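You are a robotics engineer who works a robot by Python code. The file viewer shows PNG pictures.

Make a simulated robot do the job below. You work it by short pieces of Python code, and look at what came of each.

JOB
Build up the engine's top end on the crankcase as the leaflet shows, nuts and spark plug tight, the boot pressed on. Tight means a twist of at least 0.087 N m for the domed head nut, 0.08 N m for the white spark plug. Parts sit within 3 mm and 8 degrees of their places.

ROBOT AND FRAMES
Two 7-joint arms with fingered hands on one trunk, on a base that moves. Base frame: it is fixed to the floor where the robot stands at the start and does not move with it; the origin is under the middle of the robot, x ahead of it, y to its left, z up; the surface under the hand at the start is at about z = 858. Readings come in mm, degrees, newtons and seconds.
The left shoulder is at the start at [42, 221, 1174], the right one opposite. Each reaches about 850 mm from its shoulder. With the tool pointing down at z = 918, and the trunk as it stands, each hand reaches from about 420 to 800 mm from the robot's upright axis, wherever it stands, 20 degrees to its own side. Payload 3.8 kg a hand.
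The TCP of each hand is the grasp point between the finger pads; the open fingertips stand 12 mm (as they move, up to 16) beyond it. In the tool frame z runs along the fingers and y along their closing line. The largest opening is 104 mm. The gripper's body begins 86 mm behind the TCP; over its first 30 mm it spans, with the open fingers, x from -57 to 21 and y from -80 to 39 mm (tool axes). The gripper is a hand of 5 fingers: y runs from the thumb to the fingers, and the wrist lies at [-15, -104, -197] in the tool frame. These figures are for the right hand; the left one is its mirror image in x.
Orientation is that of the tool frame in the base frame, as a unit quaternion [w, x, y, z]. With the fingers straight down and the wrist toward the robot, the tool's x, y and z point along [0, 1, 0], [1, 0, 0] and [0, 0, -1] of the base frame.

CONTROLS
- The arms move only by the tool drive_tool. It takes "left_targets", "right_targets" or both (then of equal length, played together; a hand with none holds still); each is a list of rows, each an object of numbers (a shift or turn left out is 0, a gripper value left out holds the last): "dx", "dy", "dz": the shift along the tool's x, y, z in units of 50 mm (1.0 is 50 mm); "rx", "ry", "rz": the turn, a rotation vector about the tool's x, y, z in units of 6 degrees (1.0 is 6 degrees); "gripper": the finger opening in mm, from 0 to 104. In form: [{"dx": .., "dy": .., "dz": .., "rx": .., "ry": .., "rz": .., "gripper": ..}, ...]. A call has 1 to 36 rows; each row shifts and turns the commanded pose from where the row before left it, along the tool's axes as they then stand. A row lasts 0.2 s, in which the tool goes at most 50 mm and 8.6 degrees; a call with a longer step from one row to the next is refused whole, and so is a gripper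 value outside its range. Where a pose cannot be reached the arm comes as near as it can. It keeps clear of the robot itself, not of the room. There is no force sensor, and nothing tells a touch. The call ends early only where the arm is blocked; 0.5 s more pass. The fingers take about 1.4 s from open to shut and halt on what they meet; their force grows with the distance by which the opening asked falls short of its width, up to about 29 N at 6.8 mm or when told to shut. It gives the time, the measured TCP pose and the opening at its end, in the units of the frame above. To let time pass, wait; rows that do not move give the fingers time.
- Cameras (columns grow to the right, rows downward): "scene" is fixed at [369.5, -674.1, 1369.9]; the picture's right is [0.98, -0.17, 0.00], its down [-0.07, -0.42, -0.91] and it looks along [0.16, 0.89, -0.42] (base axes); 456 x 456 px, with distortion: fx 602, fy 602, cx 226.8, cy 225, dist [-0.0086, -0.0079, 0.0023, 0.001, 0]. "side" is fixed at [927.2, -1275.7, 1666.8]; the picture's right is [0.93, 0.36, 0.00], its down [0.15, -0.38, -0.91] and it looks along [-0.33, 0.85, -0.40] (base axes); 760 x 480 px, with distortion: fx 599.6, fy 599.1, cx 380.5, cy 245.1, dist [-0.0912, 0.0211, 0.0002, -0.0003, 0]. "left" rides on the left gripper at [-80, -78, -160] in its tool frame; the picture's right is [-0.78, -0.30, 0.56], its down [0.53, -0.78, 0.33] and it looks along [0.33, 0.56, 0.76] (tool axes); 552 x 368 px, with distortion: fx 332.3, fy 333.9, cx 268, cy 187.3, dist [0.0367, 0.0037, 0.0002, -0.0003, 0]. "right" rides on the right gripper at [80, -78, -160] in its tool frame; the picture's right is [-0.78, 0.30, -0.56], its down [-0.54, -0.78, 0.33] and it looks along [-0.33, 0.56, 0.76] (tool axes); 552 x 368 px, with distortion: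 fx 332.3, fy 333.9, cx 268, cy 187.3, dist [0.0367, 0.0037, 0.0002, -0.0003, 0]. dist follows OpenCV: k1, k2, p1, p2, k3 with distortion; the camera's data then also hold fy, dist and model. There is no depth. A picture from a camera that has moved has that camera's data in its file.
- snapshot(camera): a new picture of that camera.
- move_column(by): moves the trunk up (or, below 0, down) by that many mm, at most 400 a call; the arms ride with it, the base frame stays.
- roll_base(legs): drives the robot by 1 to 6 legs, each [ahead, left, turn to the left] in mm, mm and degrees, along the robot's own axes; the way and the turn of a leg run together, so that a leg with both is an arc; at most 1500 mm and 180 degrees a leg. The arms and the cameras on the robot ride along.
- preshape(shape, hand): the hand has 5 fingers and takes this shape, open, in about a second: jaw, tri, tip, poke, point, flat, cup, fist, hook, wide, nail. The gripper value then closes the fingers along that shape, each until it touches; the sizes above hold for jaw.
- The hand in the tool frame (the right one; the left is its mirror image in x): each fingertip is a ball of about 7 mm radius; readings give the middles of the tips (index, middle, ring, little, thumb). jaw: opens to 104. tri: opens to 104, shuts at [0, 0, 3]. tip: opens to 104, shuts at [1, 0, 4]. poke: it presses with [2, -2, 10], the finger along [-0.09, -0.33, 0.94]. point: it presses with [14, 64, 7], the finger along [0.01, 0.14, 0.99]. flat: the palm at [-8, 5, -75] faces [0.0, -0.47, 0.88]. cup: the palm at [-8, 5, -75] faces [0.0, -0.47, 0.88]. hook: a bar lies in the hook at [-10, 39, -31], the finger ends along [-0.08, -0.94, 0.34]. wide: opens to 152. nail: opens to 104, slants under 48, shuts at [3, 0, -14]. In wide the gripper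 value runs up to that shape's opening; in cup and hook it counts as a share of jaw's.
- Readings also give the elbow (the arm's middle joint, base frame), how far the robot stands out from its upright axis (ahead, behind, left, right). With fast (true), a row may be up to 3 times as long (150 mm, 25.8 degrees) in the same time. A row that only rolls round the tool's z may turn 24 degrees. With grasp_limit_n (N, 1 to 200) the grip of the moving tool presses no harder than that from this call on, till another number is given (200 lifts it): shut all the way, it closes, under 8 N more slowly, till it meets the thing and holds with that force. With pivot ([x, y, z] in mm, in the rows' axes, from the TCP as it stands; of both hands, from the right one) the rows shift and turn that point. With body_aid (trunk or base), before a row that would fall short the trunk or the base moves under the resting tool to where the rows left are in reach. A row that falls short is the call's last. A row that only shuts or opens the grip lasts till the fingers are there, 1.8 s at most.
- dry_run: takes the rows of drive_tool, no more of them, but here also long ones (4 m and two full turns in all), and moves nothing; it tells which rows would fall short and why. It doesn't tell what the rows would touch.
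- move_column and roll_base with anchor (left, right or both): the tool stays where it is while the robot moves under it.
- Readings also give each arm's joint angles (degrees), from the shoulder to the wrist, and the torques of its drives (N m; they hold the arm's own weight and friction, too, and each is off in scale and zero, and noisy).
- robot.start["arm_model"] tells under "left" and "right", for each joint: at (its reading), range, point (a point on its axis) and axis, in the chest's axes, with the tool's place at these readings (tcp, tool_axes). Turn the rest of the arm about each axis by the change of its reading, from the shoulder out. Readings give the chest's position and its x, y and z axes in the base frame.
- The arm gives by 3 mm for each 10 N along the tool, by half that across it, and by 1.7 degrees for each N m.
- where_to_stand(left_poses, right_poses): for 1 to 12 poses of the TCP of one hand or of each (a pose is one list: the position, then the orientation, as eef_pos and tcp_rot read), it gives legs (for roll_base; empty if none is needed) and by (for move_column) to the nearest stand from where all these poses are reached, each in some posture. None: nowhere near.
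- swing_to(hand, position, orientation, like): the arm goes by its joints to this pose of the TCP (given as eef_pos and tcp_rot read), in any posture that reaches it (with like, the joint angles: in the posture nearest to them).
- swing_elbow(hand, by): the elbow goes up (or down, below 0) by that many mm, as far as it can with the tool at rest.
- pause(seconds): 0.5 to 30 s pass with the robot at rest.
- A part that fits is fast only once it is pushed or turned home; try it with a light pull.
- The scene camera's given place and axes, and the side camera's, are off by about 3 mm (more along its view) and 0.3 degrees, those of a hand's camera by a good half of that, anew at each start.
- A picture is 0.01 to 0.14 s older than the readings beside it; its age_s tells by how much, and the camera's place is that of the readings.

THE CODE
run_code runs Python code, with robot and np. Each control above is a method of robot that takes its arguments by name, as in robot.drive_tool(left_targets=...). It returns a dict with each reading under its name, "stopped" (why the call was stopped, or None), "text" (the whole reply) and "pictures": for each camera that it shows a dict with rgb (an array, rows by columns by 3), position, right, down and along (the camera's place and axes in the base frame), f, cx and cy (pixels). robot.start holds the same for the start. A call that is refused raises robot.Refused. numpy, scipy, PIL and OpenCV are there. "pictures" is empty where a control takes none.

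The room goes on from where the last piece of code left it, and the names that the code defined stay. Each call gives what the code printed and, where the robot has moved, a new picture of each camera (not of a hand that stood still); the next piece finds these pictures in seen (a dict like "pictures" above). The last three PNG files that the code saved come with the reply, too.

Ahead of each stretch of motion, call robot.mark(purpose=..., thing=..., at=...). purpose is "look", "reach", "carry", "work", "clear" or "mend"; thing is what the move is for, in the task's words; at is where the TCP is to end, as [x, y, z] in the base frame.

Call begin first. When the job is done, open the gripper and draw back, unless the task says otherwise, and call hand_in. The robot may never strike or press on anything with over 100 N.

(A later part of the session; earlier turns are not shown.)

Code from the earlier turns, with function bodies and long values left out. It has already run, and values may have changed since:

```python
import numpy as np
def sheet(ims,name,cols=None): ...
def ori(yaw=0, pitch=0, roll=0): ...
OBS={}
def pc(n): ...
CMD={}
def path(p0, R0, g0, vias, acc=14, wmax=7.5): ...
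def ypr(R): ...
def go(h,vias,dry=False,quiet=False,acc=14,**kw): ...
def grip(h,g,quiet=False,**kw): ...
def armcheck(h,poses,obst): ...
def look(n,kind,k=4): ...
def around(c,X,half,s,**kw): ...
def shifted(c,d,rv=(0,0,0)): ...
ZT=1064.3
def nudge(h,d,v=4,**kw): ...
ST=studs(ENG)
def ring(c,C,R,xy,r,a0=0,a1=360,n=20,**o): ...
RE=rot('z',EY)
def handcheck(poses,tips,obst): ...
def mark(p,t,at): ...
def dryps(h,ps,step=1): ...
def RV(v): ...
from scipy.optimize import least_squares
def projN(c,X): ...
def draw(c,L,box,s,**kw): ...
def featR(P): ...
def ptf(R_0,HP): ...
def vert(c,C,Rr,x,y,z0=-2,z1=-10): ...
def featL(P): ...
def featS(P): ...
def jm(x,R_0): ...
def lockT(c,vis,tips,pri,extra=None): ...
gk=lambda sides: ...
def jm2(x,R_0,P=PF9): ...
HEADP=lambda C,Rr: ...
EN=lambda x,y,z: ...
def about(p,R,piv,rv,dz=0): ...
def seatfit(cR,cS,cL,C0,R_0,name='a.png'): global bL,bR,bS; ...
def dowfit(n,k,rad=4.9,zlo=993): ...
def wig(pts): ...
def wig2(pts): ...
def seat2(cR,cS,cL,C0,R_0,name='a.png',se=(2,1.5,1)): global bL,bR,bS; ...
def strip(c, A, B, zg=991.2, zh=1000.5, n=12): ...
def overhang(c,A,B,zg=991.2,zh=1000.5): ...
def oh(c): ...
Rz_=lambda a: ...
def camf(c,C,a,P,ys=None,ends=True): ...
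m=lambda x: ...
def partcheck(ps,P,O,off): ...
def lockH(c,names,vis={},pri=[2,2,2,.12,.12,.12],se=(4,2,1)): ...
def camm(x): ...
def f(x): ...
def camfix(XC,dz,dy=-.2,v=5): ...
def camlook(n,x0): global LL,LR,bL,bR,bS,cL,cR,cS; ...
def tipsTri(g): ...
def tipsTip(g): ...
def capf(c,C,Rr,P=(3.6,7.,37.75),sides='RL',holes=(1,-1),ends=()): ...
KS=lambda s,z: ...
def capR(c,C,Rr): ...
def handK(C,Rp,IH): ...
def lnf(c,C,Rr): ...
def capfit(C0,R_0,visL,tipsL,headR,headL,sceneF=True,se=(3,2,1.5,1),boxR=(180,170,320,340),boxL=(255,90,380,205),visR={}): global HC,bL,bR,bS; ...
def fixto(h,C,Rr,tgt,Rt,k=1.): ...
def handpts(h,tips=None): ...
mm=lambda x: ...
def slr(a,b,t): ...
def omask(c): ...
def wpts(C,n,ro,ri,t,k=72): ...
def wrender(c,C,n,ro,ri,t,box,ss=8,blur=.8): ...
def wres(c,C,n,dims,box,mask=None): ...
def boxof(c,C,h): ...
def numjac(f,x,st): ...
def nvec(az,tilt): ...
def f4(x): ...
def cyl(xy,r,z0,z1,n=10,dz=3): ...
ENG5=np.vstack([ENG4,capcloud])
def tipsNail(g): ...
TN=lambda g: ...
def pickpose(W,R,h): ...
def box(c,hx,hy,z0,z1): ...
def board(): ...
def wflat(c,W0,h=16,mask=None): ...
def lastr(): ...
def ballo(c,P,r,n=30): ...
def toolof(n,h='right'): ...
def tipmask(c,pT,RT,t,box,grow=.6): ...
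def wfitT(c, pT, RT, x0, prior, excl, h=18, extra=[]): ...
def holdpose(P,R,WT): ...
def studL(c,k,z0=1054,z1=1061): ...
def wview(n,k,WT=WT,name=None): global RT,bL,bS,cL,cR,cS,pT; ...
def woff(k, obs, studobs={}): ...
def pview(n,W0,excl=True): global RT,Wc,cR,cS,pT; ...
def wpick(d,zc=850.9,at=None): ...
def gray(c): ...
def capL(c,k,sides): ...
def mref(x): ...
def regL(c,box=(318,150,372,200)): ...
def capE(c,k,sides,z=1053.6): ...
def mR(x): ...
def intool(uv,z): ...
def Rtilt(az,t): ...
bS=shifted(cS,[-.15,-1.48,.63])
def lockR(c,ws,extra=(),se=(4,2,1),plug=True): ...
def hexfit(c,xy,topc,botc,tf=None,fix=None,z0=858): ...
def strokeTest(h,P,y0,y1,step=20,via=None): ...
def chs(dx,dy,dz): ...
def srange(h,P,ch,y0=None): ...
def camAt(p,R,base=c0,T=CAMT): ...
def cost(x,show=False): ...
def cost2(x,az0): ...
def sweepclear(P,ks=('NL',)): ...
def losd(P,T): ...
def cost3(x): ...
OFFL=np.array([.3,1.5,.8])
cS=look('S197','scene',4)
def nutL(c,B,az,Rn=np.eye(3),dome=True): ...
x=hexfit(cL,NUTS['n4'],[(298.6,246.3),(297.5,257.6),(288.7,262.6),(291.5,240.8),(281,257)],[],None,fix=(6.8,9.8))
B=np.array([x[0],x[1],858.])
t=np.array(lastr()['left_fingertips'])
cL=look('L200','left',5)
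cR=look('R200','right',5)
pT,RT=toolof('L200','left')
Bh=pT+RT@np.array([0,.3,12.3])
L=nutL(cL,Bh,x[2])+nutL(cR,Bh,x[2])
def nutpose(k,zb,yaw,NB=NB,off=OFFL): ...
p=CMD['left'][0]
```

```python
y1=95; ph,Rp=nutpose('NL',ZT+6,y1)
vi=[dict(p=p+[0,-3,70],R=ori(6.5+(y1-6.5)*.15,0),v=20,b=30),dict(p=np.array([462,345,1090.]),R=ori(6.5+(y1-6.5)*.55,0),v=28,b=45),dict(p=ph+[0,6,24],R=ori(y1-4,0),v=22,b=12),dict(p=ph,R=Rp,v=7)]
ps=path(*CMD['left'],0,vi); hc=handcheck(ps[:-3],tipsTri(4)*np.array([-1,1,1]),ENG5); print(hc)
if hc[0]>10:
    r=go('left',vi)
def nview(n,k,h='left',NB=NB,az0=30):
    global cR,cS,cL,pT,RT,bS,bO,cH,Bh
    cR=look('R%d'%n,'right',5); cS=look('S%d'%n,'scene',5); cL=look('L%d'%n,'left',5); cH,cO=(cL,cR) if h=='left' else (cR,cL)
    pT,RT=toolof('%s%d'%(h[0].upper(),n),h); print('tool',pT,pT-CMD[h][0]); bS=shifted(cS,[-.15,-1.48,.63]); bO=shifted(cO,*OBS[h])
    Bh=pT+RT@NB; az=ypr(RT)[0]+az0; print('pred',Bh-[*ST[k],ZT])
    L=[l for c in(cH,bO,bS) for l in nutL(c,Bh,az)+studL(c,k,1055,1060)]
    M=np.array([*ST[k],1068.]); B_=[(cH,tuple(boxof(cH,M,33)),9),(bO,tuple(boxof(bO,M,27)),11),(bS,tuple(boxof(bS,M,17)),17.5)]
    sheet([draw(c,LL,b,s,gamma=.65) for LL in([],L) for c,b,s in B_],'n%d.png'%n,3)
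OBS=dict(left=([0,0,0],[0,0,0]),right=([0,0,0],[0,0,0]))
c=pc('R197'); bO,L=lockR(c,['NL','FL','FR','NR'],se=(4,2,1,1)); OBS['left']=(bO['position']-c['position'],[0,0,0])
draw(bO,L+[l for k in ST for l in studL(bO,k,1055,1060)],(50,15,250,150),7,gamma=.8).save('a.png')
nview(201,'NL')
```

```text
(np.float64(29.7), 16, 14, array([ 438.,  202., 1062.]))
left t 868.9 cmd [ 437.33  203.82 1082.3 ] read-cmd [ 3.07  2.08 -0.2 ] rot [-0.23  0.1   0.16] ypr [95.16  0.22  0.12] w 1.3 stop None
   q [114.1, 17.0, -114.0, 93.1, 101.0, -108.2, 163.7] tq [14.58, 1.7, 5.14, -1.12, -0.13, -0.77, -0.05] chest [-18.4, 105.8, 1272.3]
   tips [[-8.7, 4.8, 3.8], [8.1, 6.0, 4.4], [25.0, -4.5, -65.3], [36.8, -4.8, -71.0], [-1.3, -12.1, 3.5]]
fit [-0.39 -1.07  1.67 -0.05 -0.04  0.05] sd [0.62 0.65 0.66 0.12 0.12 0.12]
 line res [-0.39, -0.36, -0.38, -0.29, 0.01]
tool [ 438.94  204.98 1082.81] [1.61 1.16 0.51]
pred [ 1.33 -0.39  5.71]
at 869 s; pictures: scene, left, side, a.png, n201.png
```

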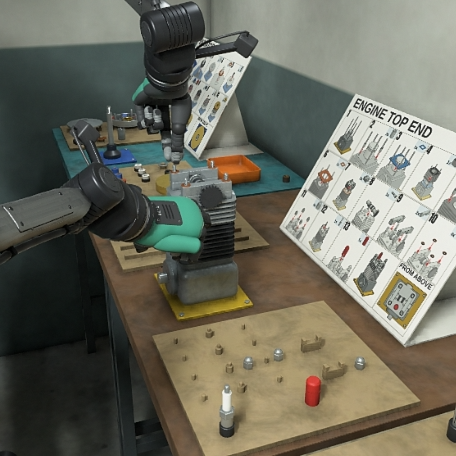

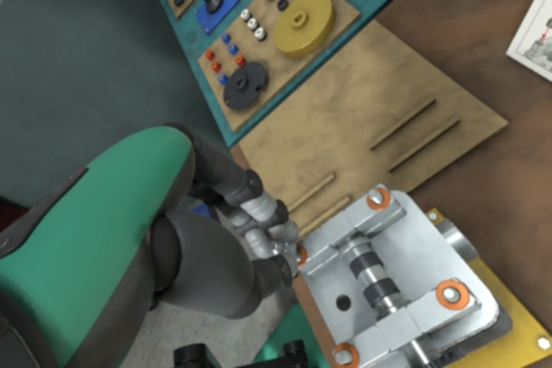

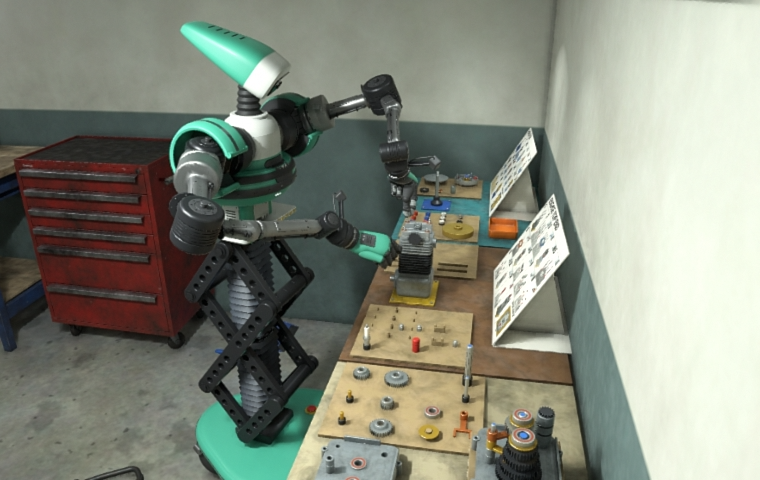

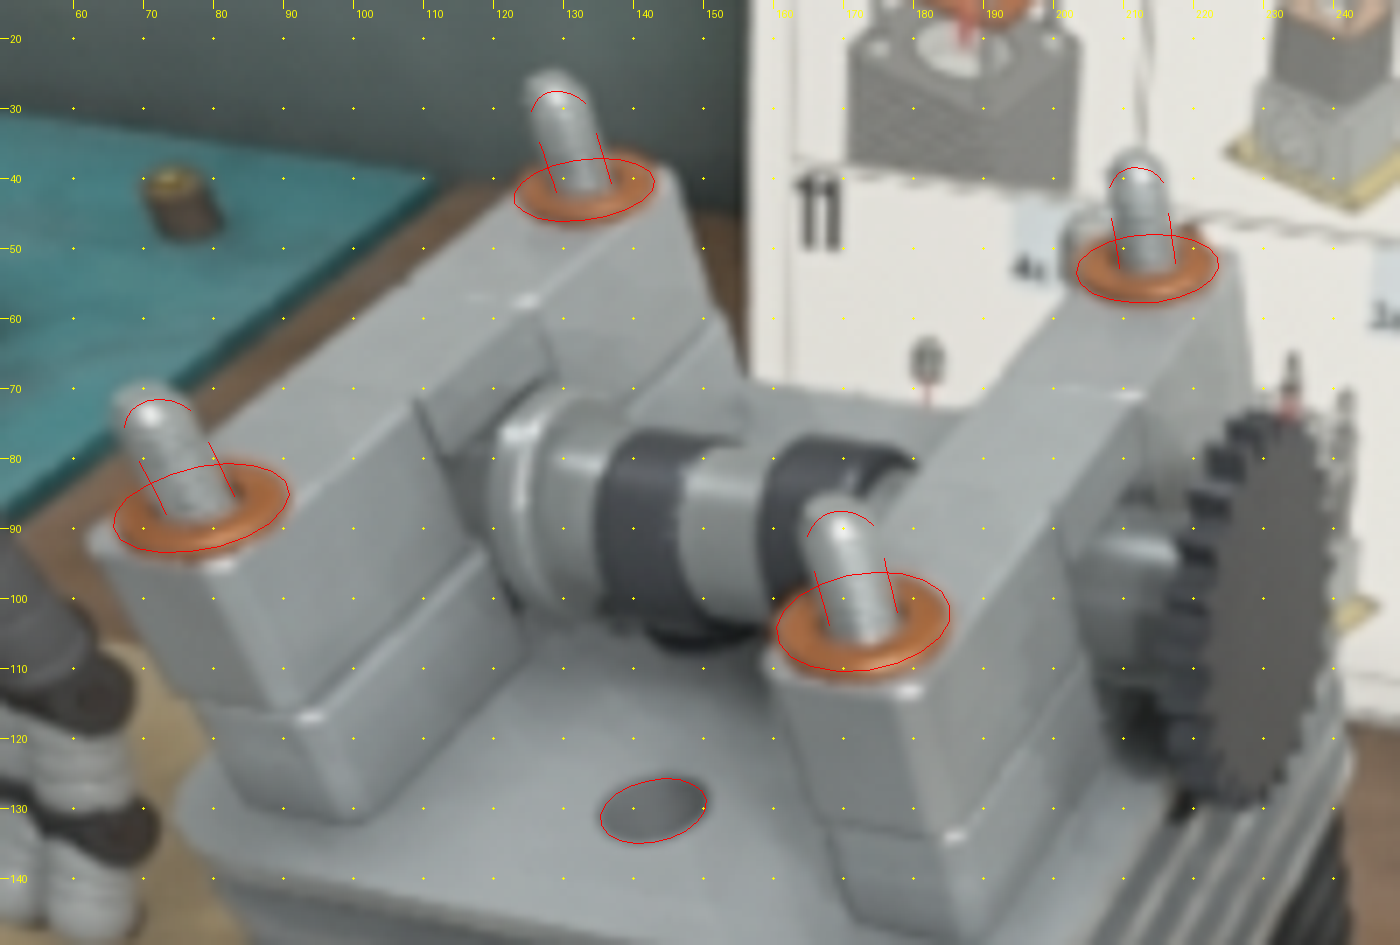

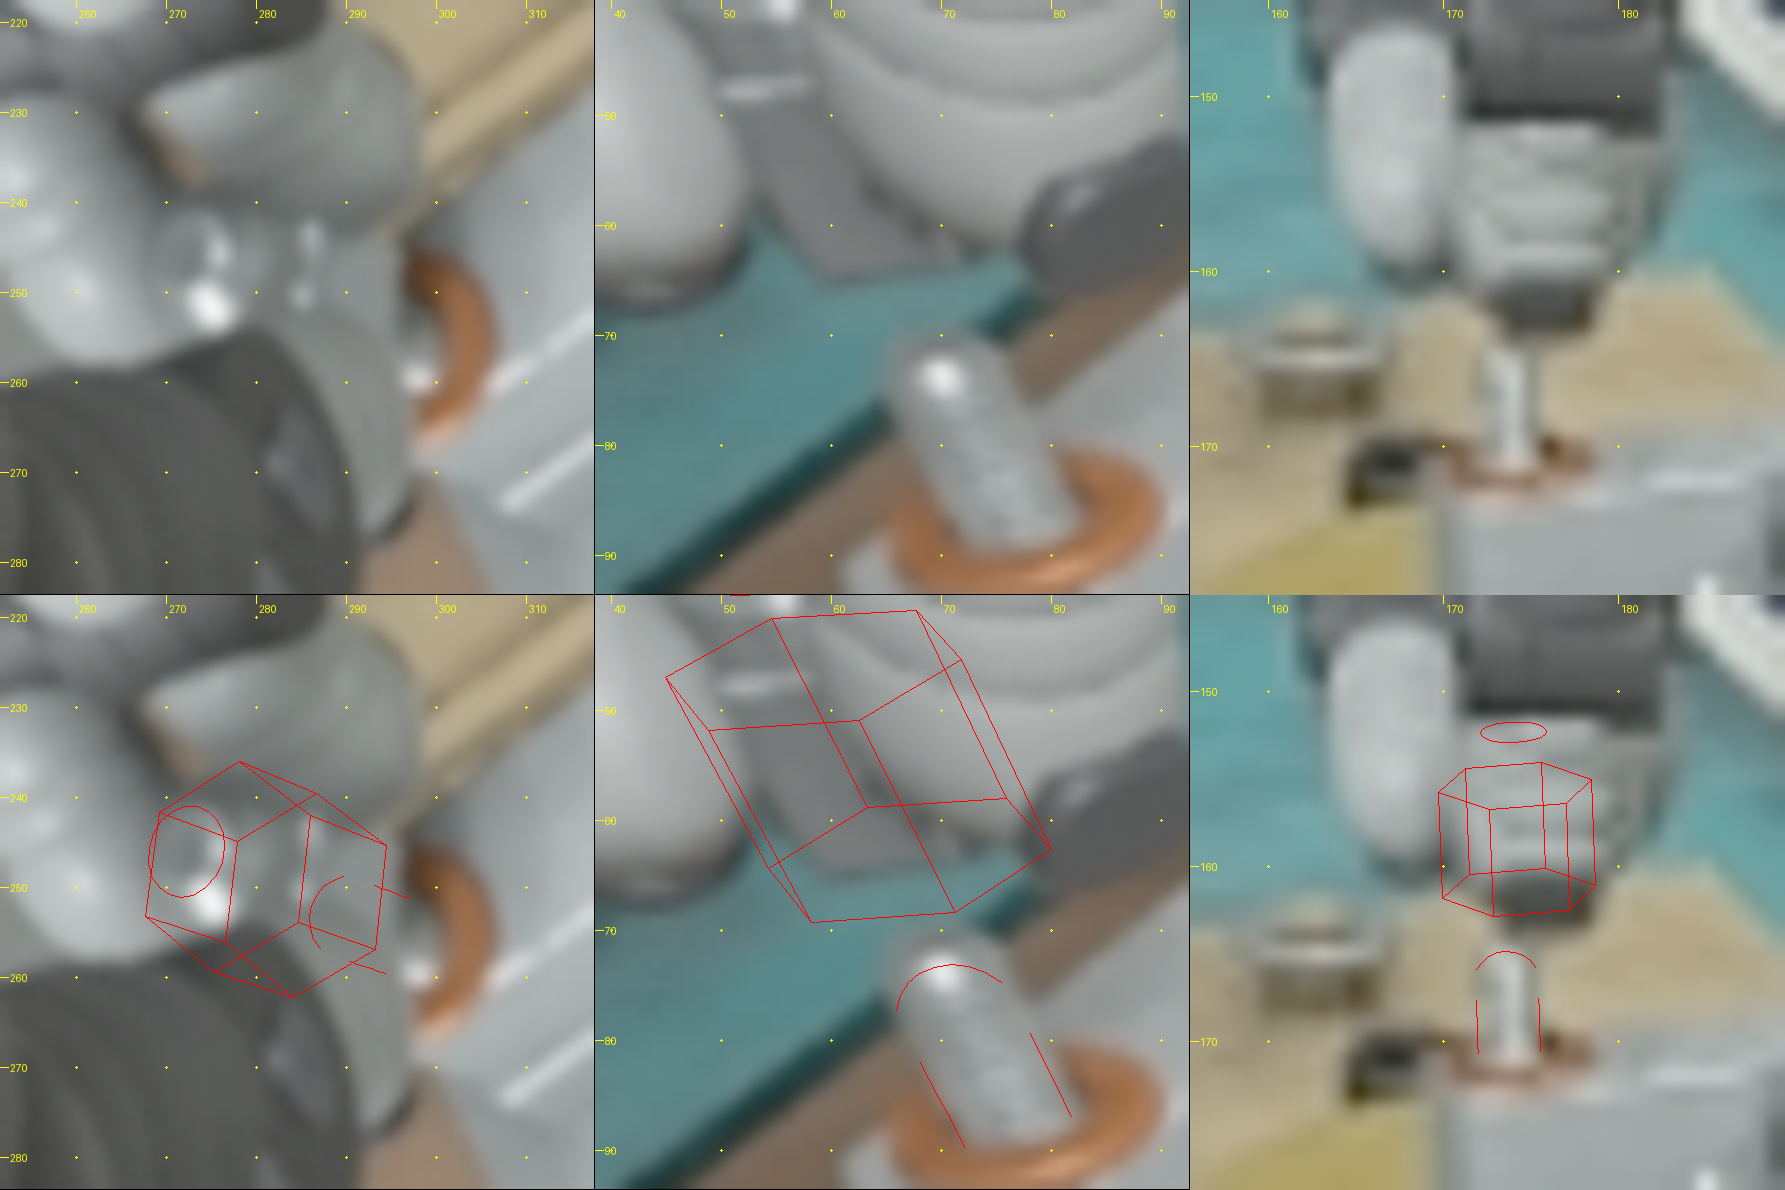

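```python
ZT2=1065.6
bL,LL=lockR(cL,['FL','FR'],se=(4,2,1,1)); bO,LO=lockR(cR,['NL','NR','FR'],se=(2,1,1))
def nutpt(i,z,az): a=np.radians(az+60*i); return np.array([6.85*np.cos(a),6.85*np.sin(a),z])
def nutfit(B0,az0,obs,k,tiltp=4.):
    # obs: (cam,(u,v),z-level) matched to the nearest corner; z None -> top face centre
    def f(x):
        Rn=RV([x[4],x[5],0]); r=[]
        for c,uv,z in obs:
            P=np.array([[0,0,14.7]]) if z is None else np.array([nutpt(i,z,x[3]) for i in range(6)])
            d=projN(c,x[:3]+P@Rn.T)-uv; r+=list(d[np.argmin(np.hypot(*d.T))]/.5)
        return np.r_[r,(x[:3]-B0)/5,(x[3]-az0)/10,x[4:]/tiltp]
    s=least_squares(f,np.r_[B0,az0,0,0]); sd=np.sqrt(np.diag(np.linalg.inv(s.jac.T@s.jac))); x=s.x
    print('nut bottom - tip',(x[:3]-[*ST[k],ZT2]).round(2),'az',round(x[3],1),'tilt',x[4:].round(1),'sd',sd.round(2),'res',(s.fun[:-6]*.5).round(1)); return x
az=ypr(RT)[0]+30
x=nutfit(Bh+[0,0,2],az,[(bO,(59.5,65.2),0),(bO,(49.3,48.2),9.8),(bL,(286.3,242),9.8),(bL,(285,253.3),9.8),(bL,(295,245),0)],'NL')
L=[l for c in(bL,bO) for l in nutL(c,x[:3],x[3],RV([x[4],x[5],0]))]+[ring(c,np.array([*ST['NL'],1055.]),RE,(0,0),7) for c in(bL,bO)]
sheet([draw(bL,L,(255,220,315,280),15,gamma=.7),draw(bO,L,(35,30,100,98),14,gamma=.7)],'a.png')
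```

```text
fit [-0.06  0.03  1.02  0.04 -0.02  0.01] sd [0.42 0.44 0.7  0.12 0.11 0.1 ]
 line res [-0.23, -0.02, -0.07]
fit [-1.08 -1.26  1.34 -0.03  0.01  0.03] sd [0.65 0.69 0.65 0.11 0.11 0.11]
 line res [-0.41, -0.3, -0.08, -0.44]
nut bottom - tip [ 2.07 -0.73  5.8 ] az 127.0 tilt [-0.9 -2.2] sd [0.31 0.28 0.22 1.89 1.51 1.37] res [-0.1  0.2  0.  -0.2 -0.2 -0.4  0.1  0.4  0.1  0. ]
at 869 s; pictures: a.png
```

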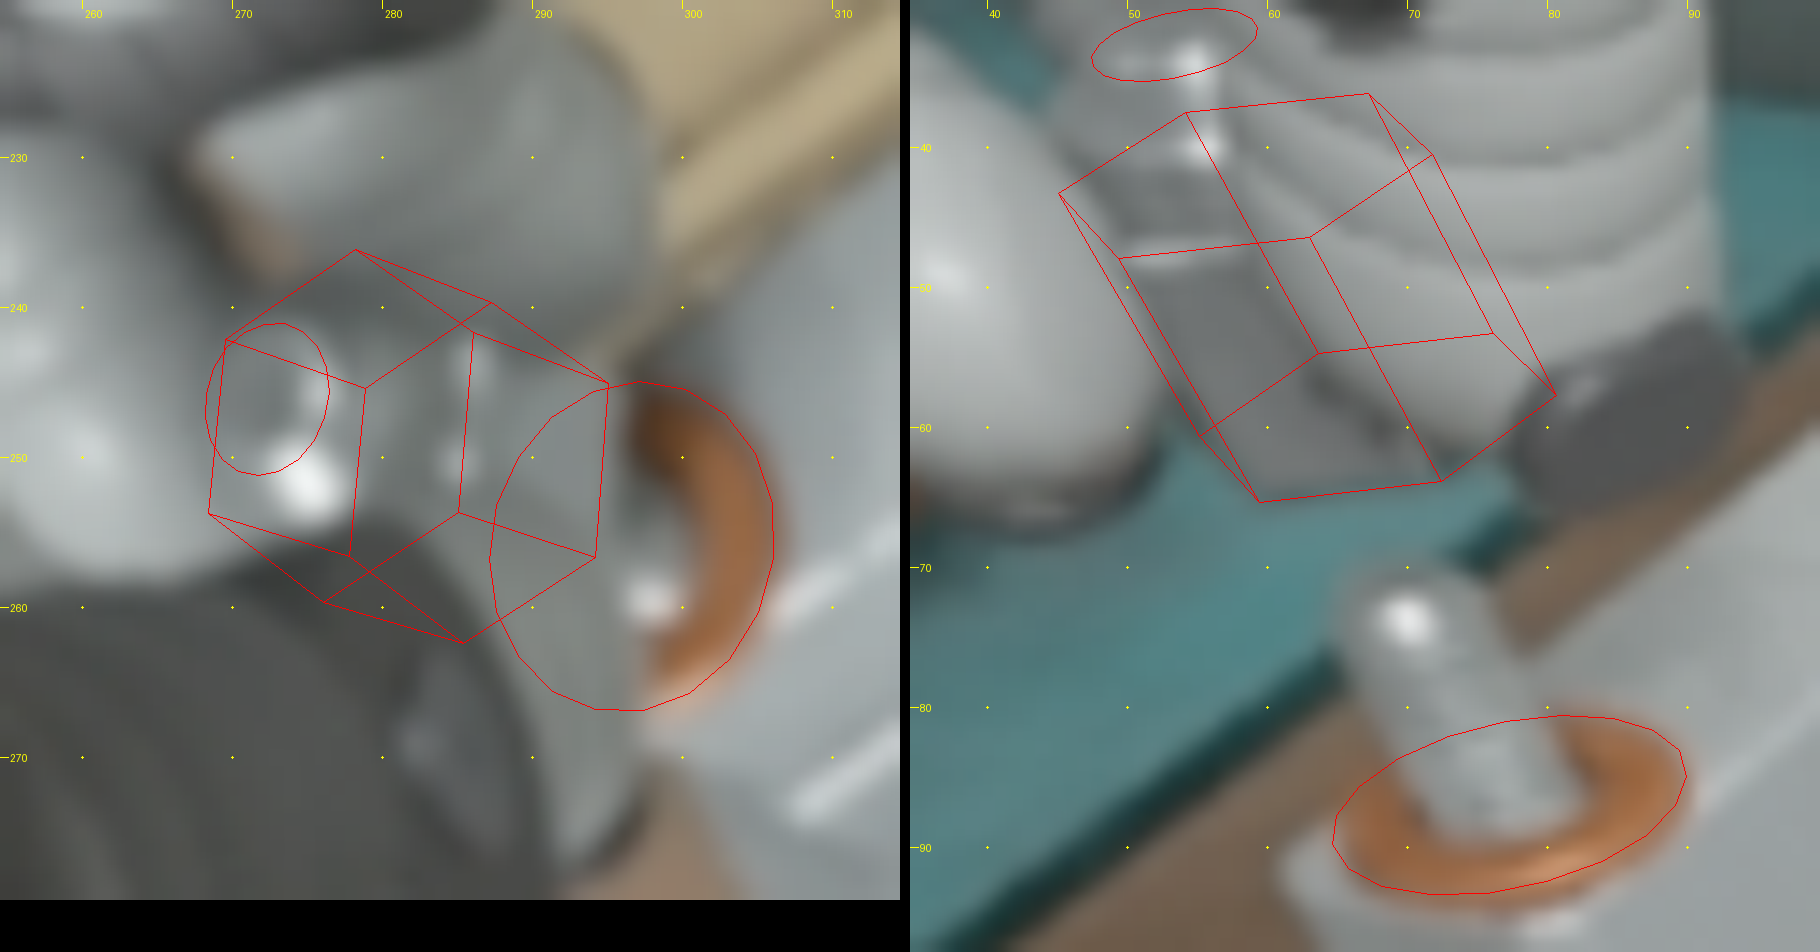

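```python
p=CMD['left'][0]; NB=(x[:3]-pT)@RT; print(NB)
r=go('left',[dict(p=p+[-2.2,.75,-3.5],v=2,b=0.5),dict(p=p+[-2.2,.75,-8.8],v=1.5)])
OBS['left']=(bO['position']-cR['position'],[-.03,.01,.03])
nview(202,'NL',NB=NB,az0=31.8)
```

```text
[-1.   -0.71 11.42]
left t 870.3 cmd [ 435.13  204.57 1073.5 ] read-cmd [0.87 0.53 3.4 ] rot [-0.23  0.1   0.16] ypr [95.16  0.22  0.12] w 1.3 stop None
   q [118.3, 14.3, -120.3, 93.3, 105.5, -102.7, 163.2] tq [13.61, 1.27, 4.55, -1.51, -0.09, -0.6, -0.03] chest [-20.1, 106.4, 1274.5]
   tips [[-8.7, 4.8, 3.8], [8.1, 6.0, 4.4], [25.0, -4.5, -65.3], [36.8, -4.8, -71.0], [-1.3, -12.1, 3.5]]
tool [ 436.57  205.31 1075.77] [1.44 0.74 2.27]
pred [-0.32 -0.38  0.06]
at 870 s; pictures: scene, left, side, n202.png
```

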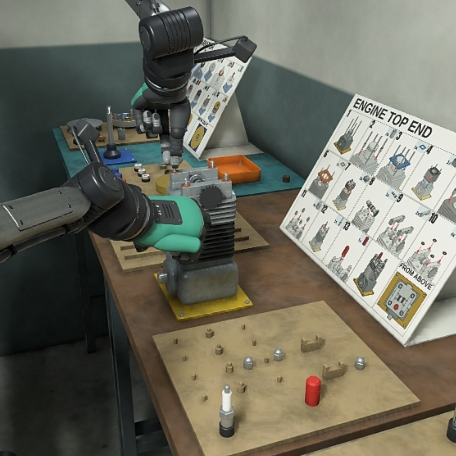

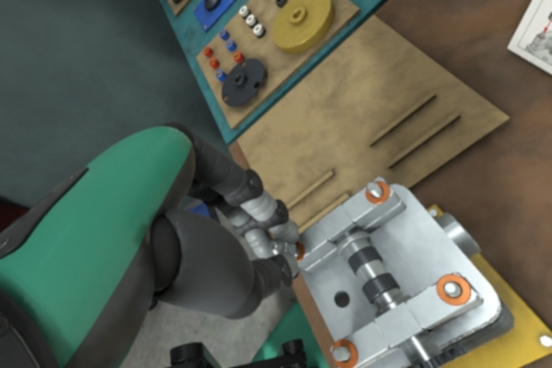

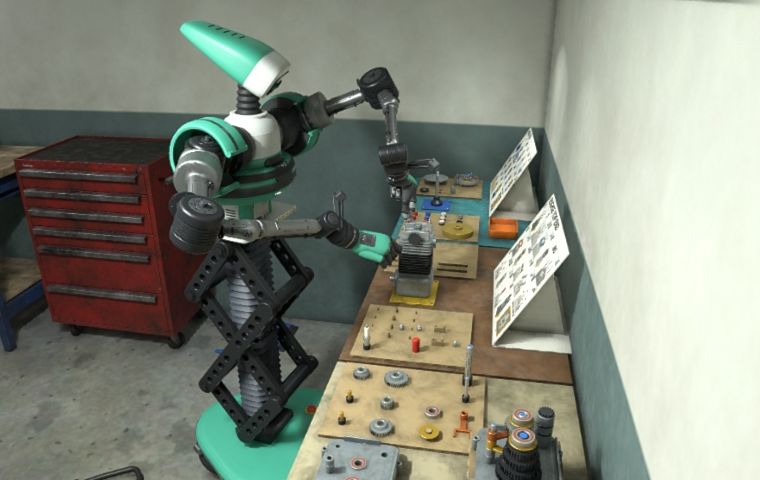

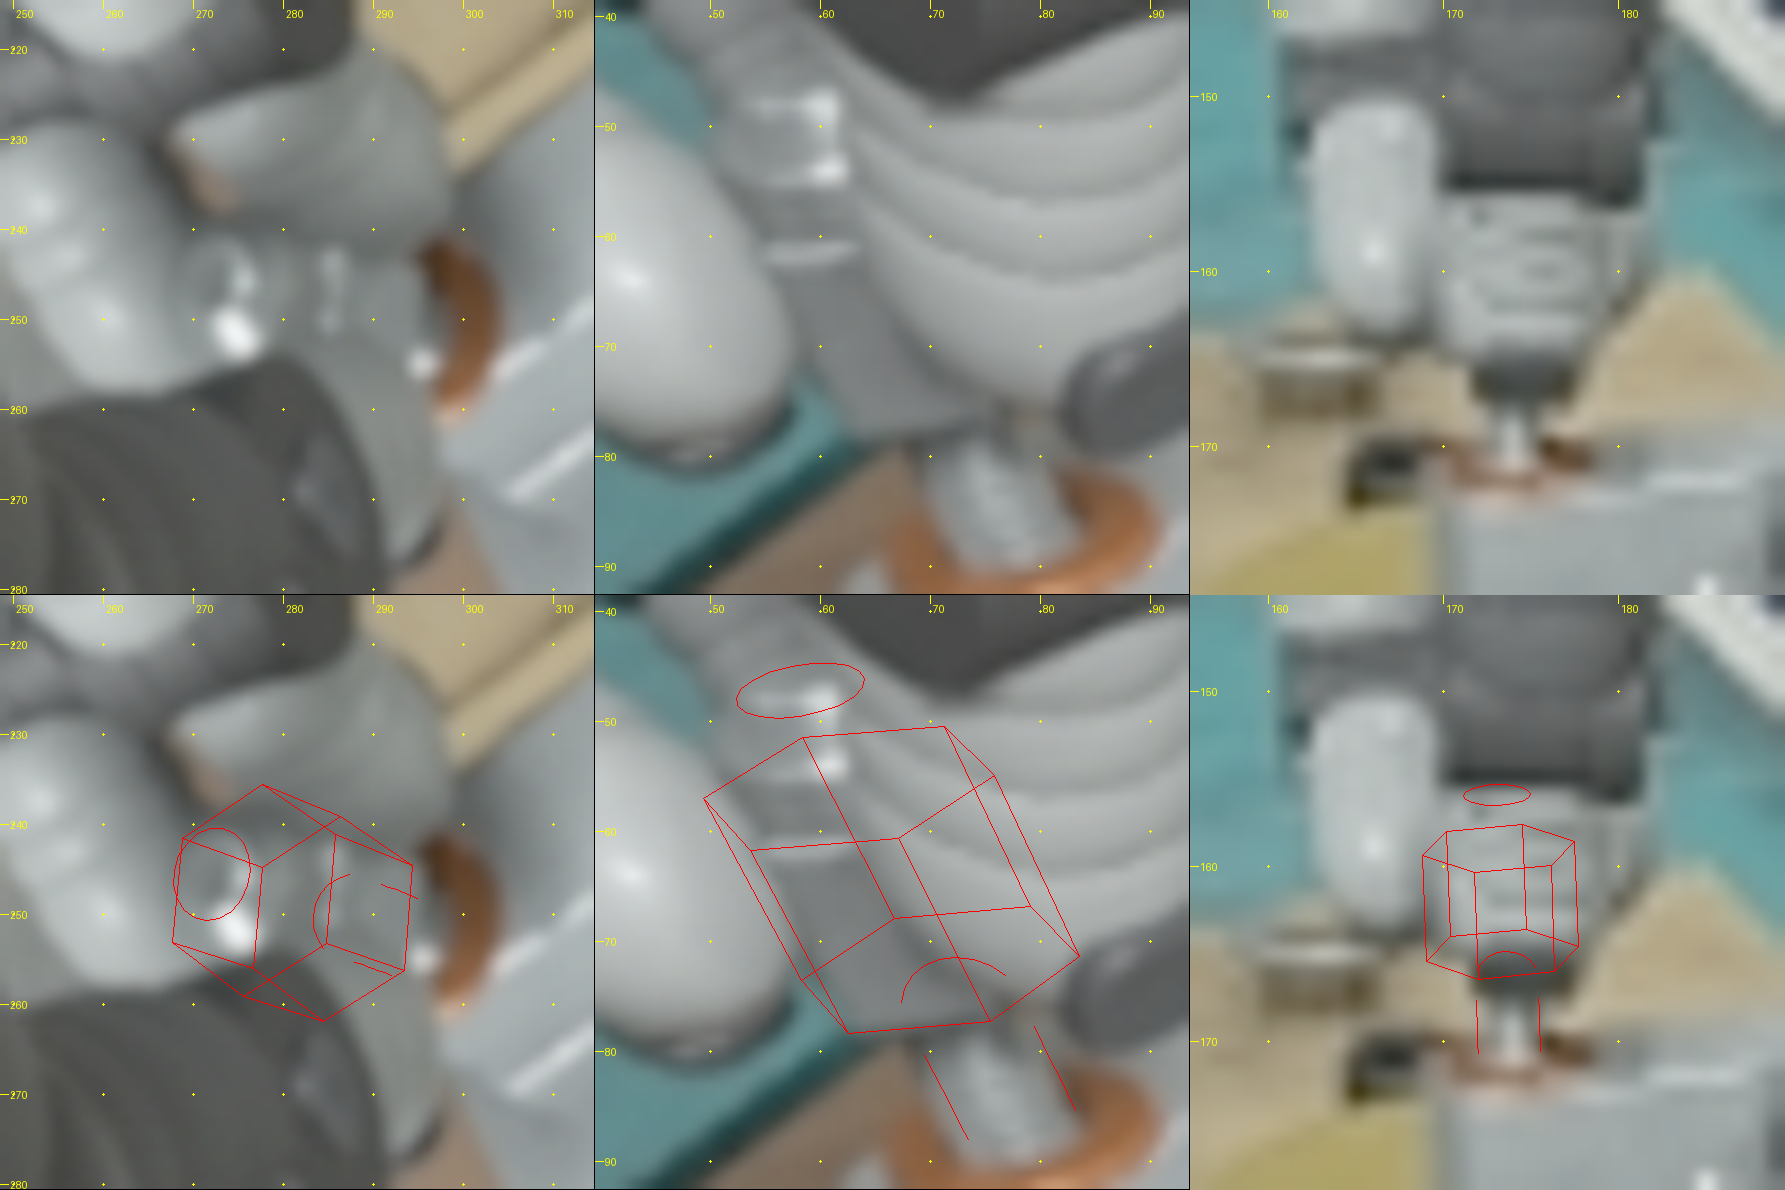

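```python
r=nudge('left',[0,0,-2.5],v=1.2)
nview(203,'NL',NB=NB,az0=31.8)
```

```text
left t 871.1 cmd [ 435.13  204.57 1071.  ] read-cmd [1.87 1.83 2.4 ] rot [-0.23  0.1   0.16] ypr [95.16  0.22  0.12] w 1.4 stop None
   q [118.2, 14.5, -120.5, 93.8, 105.2, -102.4, 163.6] tq [13.65, 1.68, 4.73, -1.15, 0.09, -0.71, -0.07] chest [-19.8, 106.5, 1274.5]
   tips [[-8.4, 5.2, 3.8], [9.8, 6.7, 4.8], [25.0, -4.5, -65.3], [36.8, -4.8, -71.0], [-0.3, -11.0, 3.1]]
tool [ 435.33  206.05 1073.91] [0.21 1.48 2.91]
pred [-1.55  0.35 -1.8 ]
at 871 s; pictures: scene, side, n203.png
```

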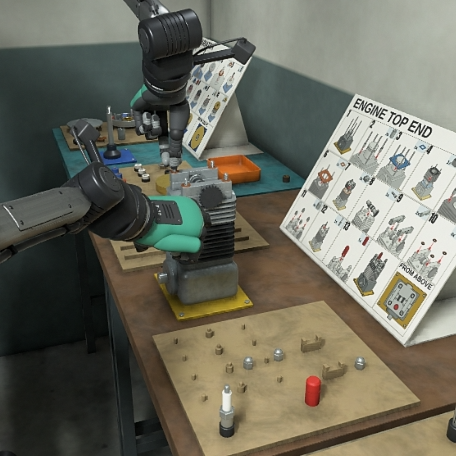

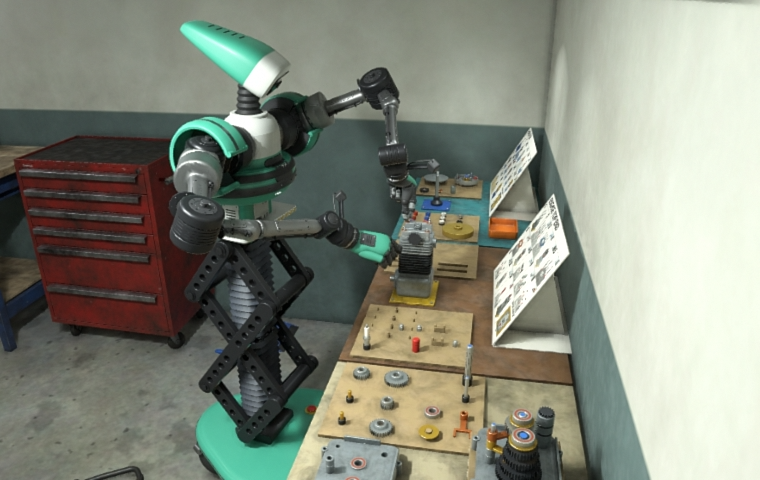

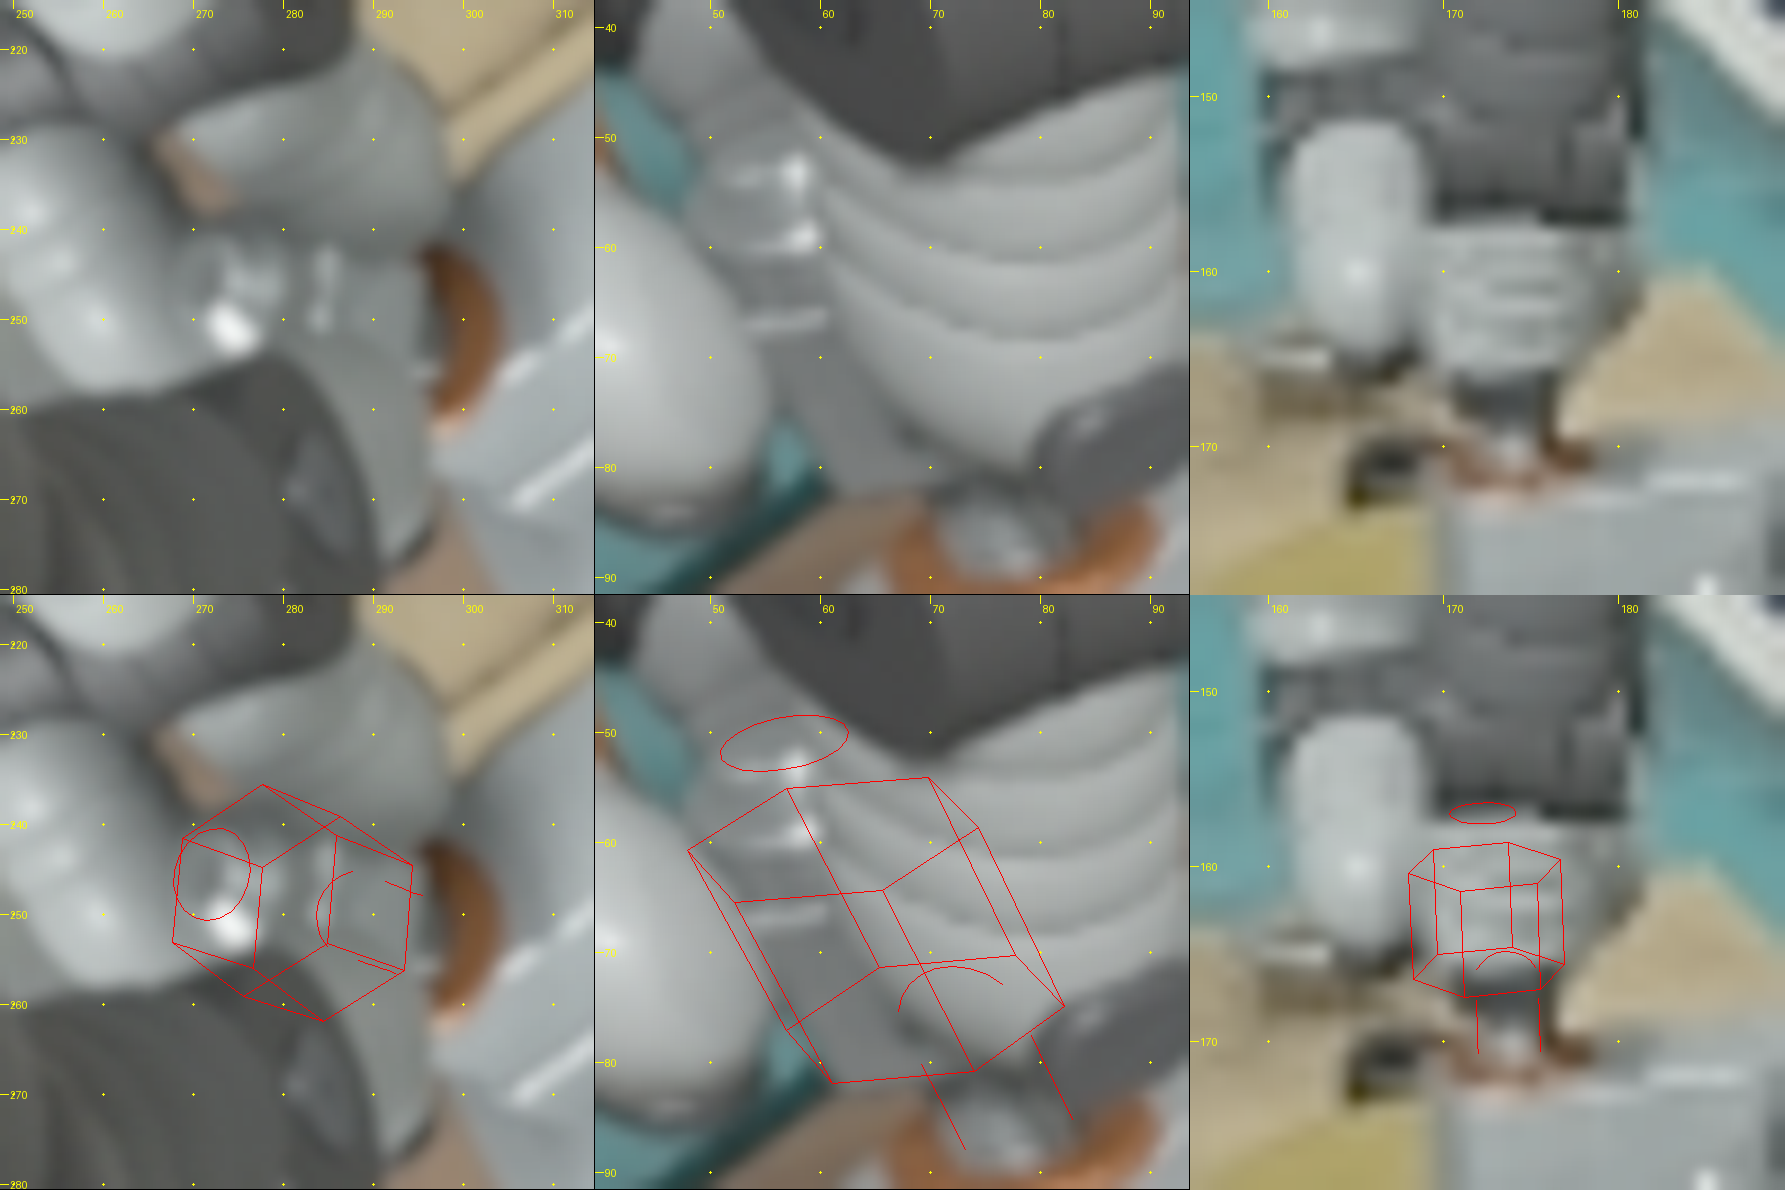

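```python
r=nudge('left',[1.6,-.4,-2.0],v=1.2)
nview(204,'NL',NB=NB,az0=31.8)
```

```text
left t 872.2 cmd [ 436.73  204.17 1069.  ] read-cmd [0.87 1.03 2.  ] rot [-0.23  0.1   0.16] ypr [95.16  0.22  0.12] w 0.9 stop None
   q [117.6, 13.9, -120.5, 93.0, 105.1, -102.3, 163.4] tq [14.92, 1.4, 5.48, -1.45, -0.04, -0.2, 0.01] chest [-19.2, 108.0, 1274.3]
   tips [[-9.2, 5.4, 5.3], [9.8, 6.7, 4.8], [25.0, -4.5, -65.3], [36.8, -4.8, -71.0], [-0.1, -9.7, 3.5]]
tool [ 436.55  204.79 1070.41] [-0.17  0.62  1.41]
pred [-0.34 -0.91 -5.3 ]
at 872 s; pictures: scene, left, side, n204.png
```

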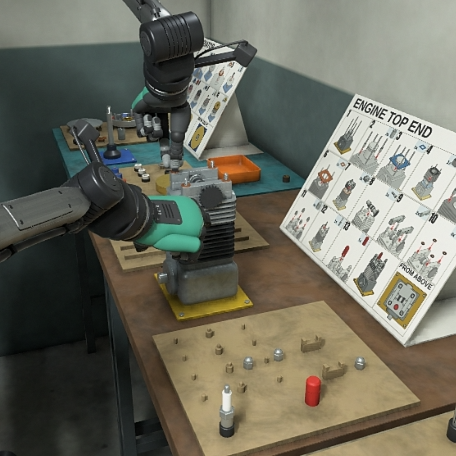

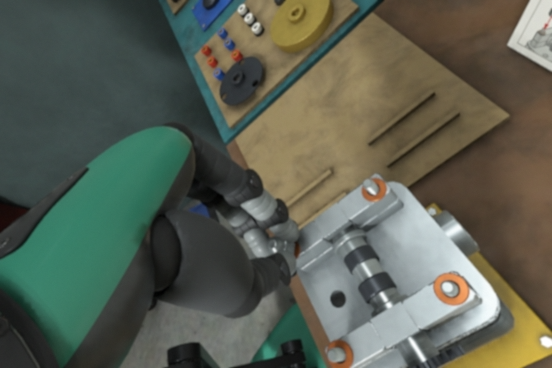

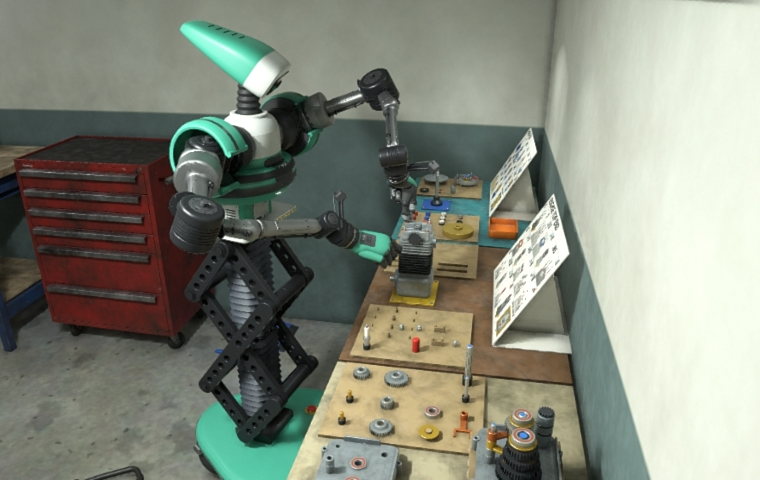

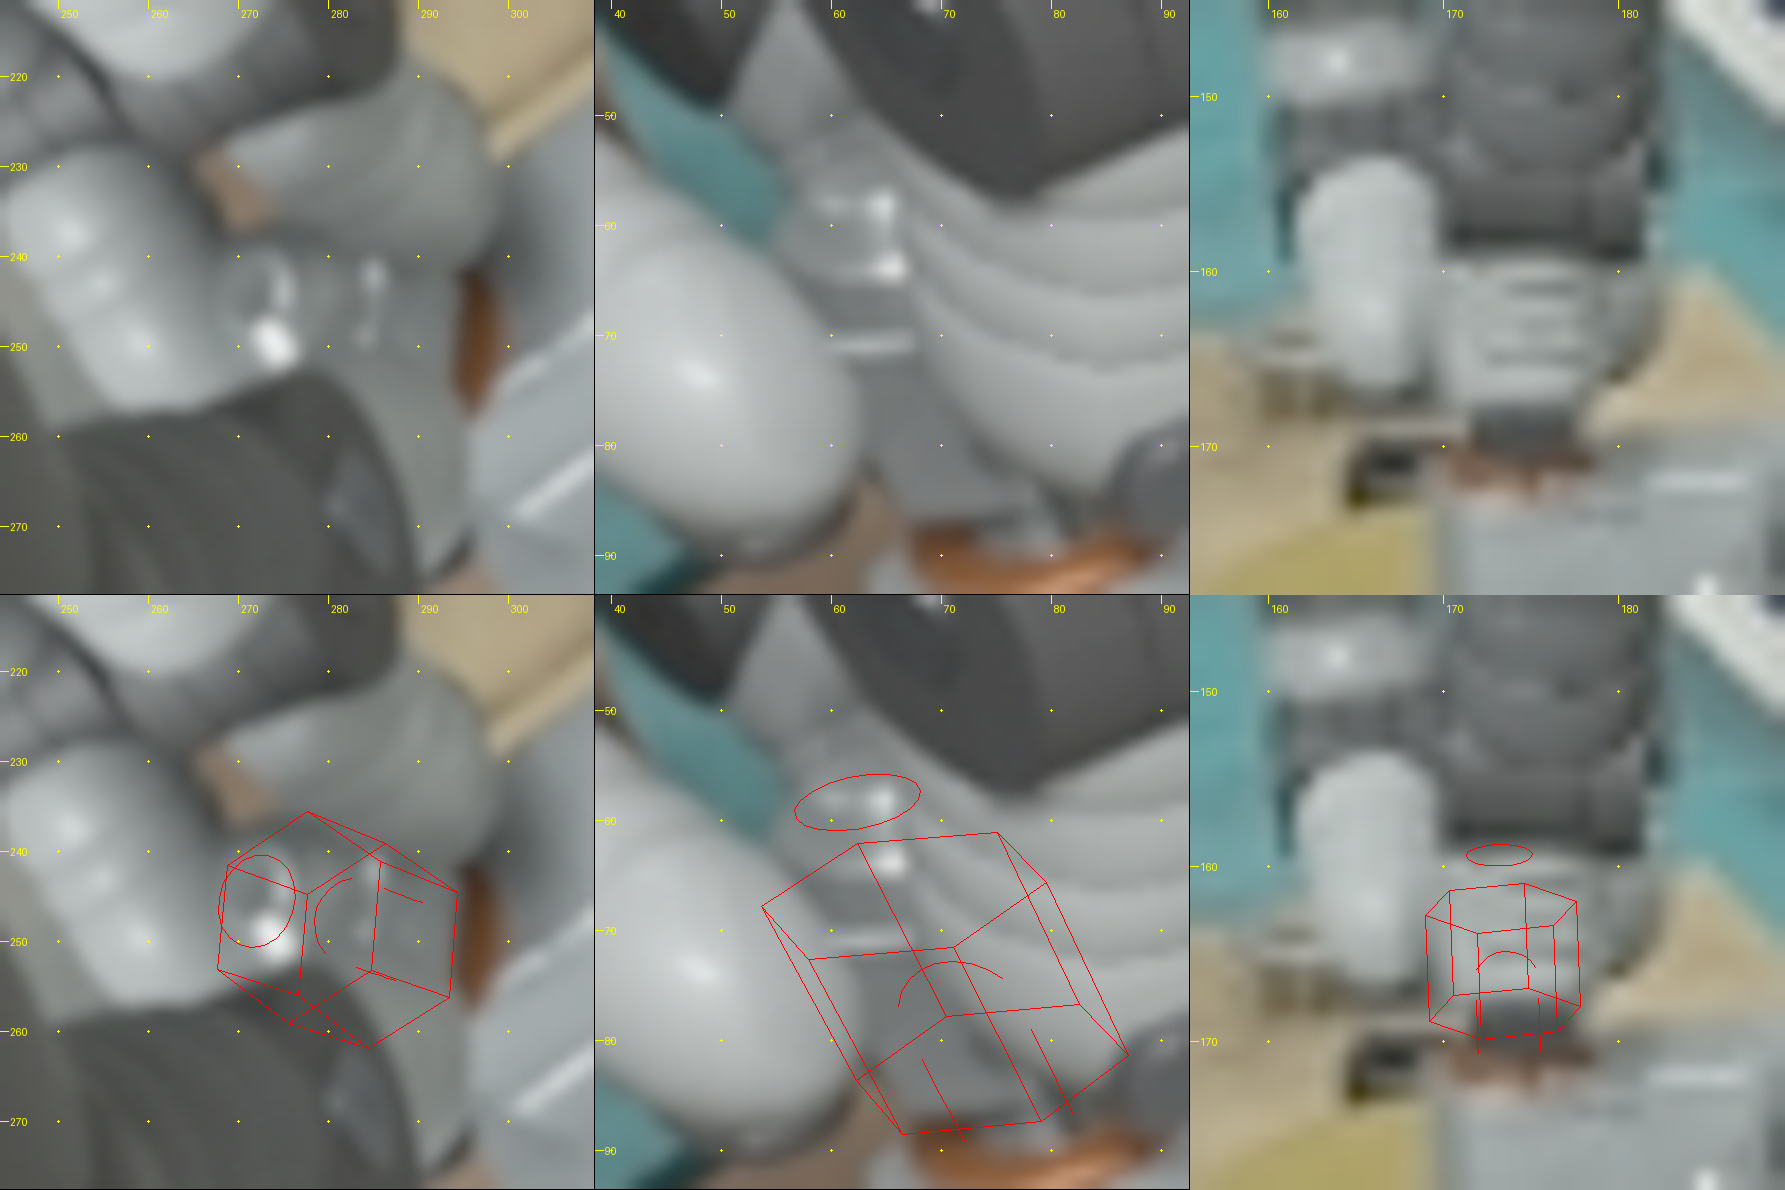

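```python
r=nudge('left',[0,0,-2.5],v=1.2)
nview(205,'NL',NB=NB,az0=31.8)
```

```text
left t 872.9 cmd [ 436.73  204.17 1066.5 ] read-cmd [0.97 1.13 4.2 ] rot [-0.23  0.1   0.27] ypr [95.27  0.22  0.13] w 0.0 stop None
   q [117.5, 13.9, -120.6, 92.8, 105.0, -102.3, 163.4] tq [13.0, 0.52, 5.03, -1.65, -0.09, 0.38, -0.06] chest [-21.6, 106.0, 1273.3]
   tips [[-9.2, 5.4, 5.3], [9.8, 6.7, 4.8], [25.0, -4.5, -65.3], [36.8, -4.8, -71.0], [-0.1, -9.7, 3.5]]
tool [ 436.66  204.91 1070.11] [-0.06  0.74  3.61]
pred [-0.21 -0.78 -5.6 ]
at 873 s; pictures: scene, side, n205.png
```

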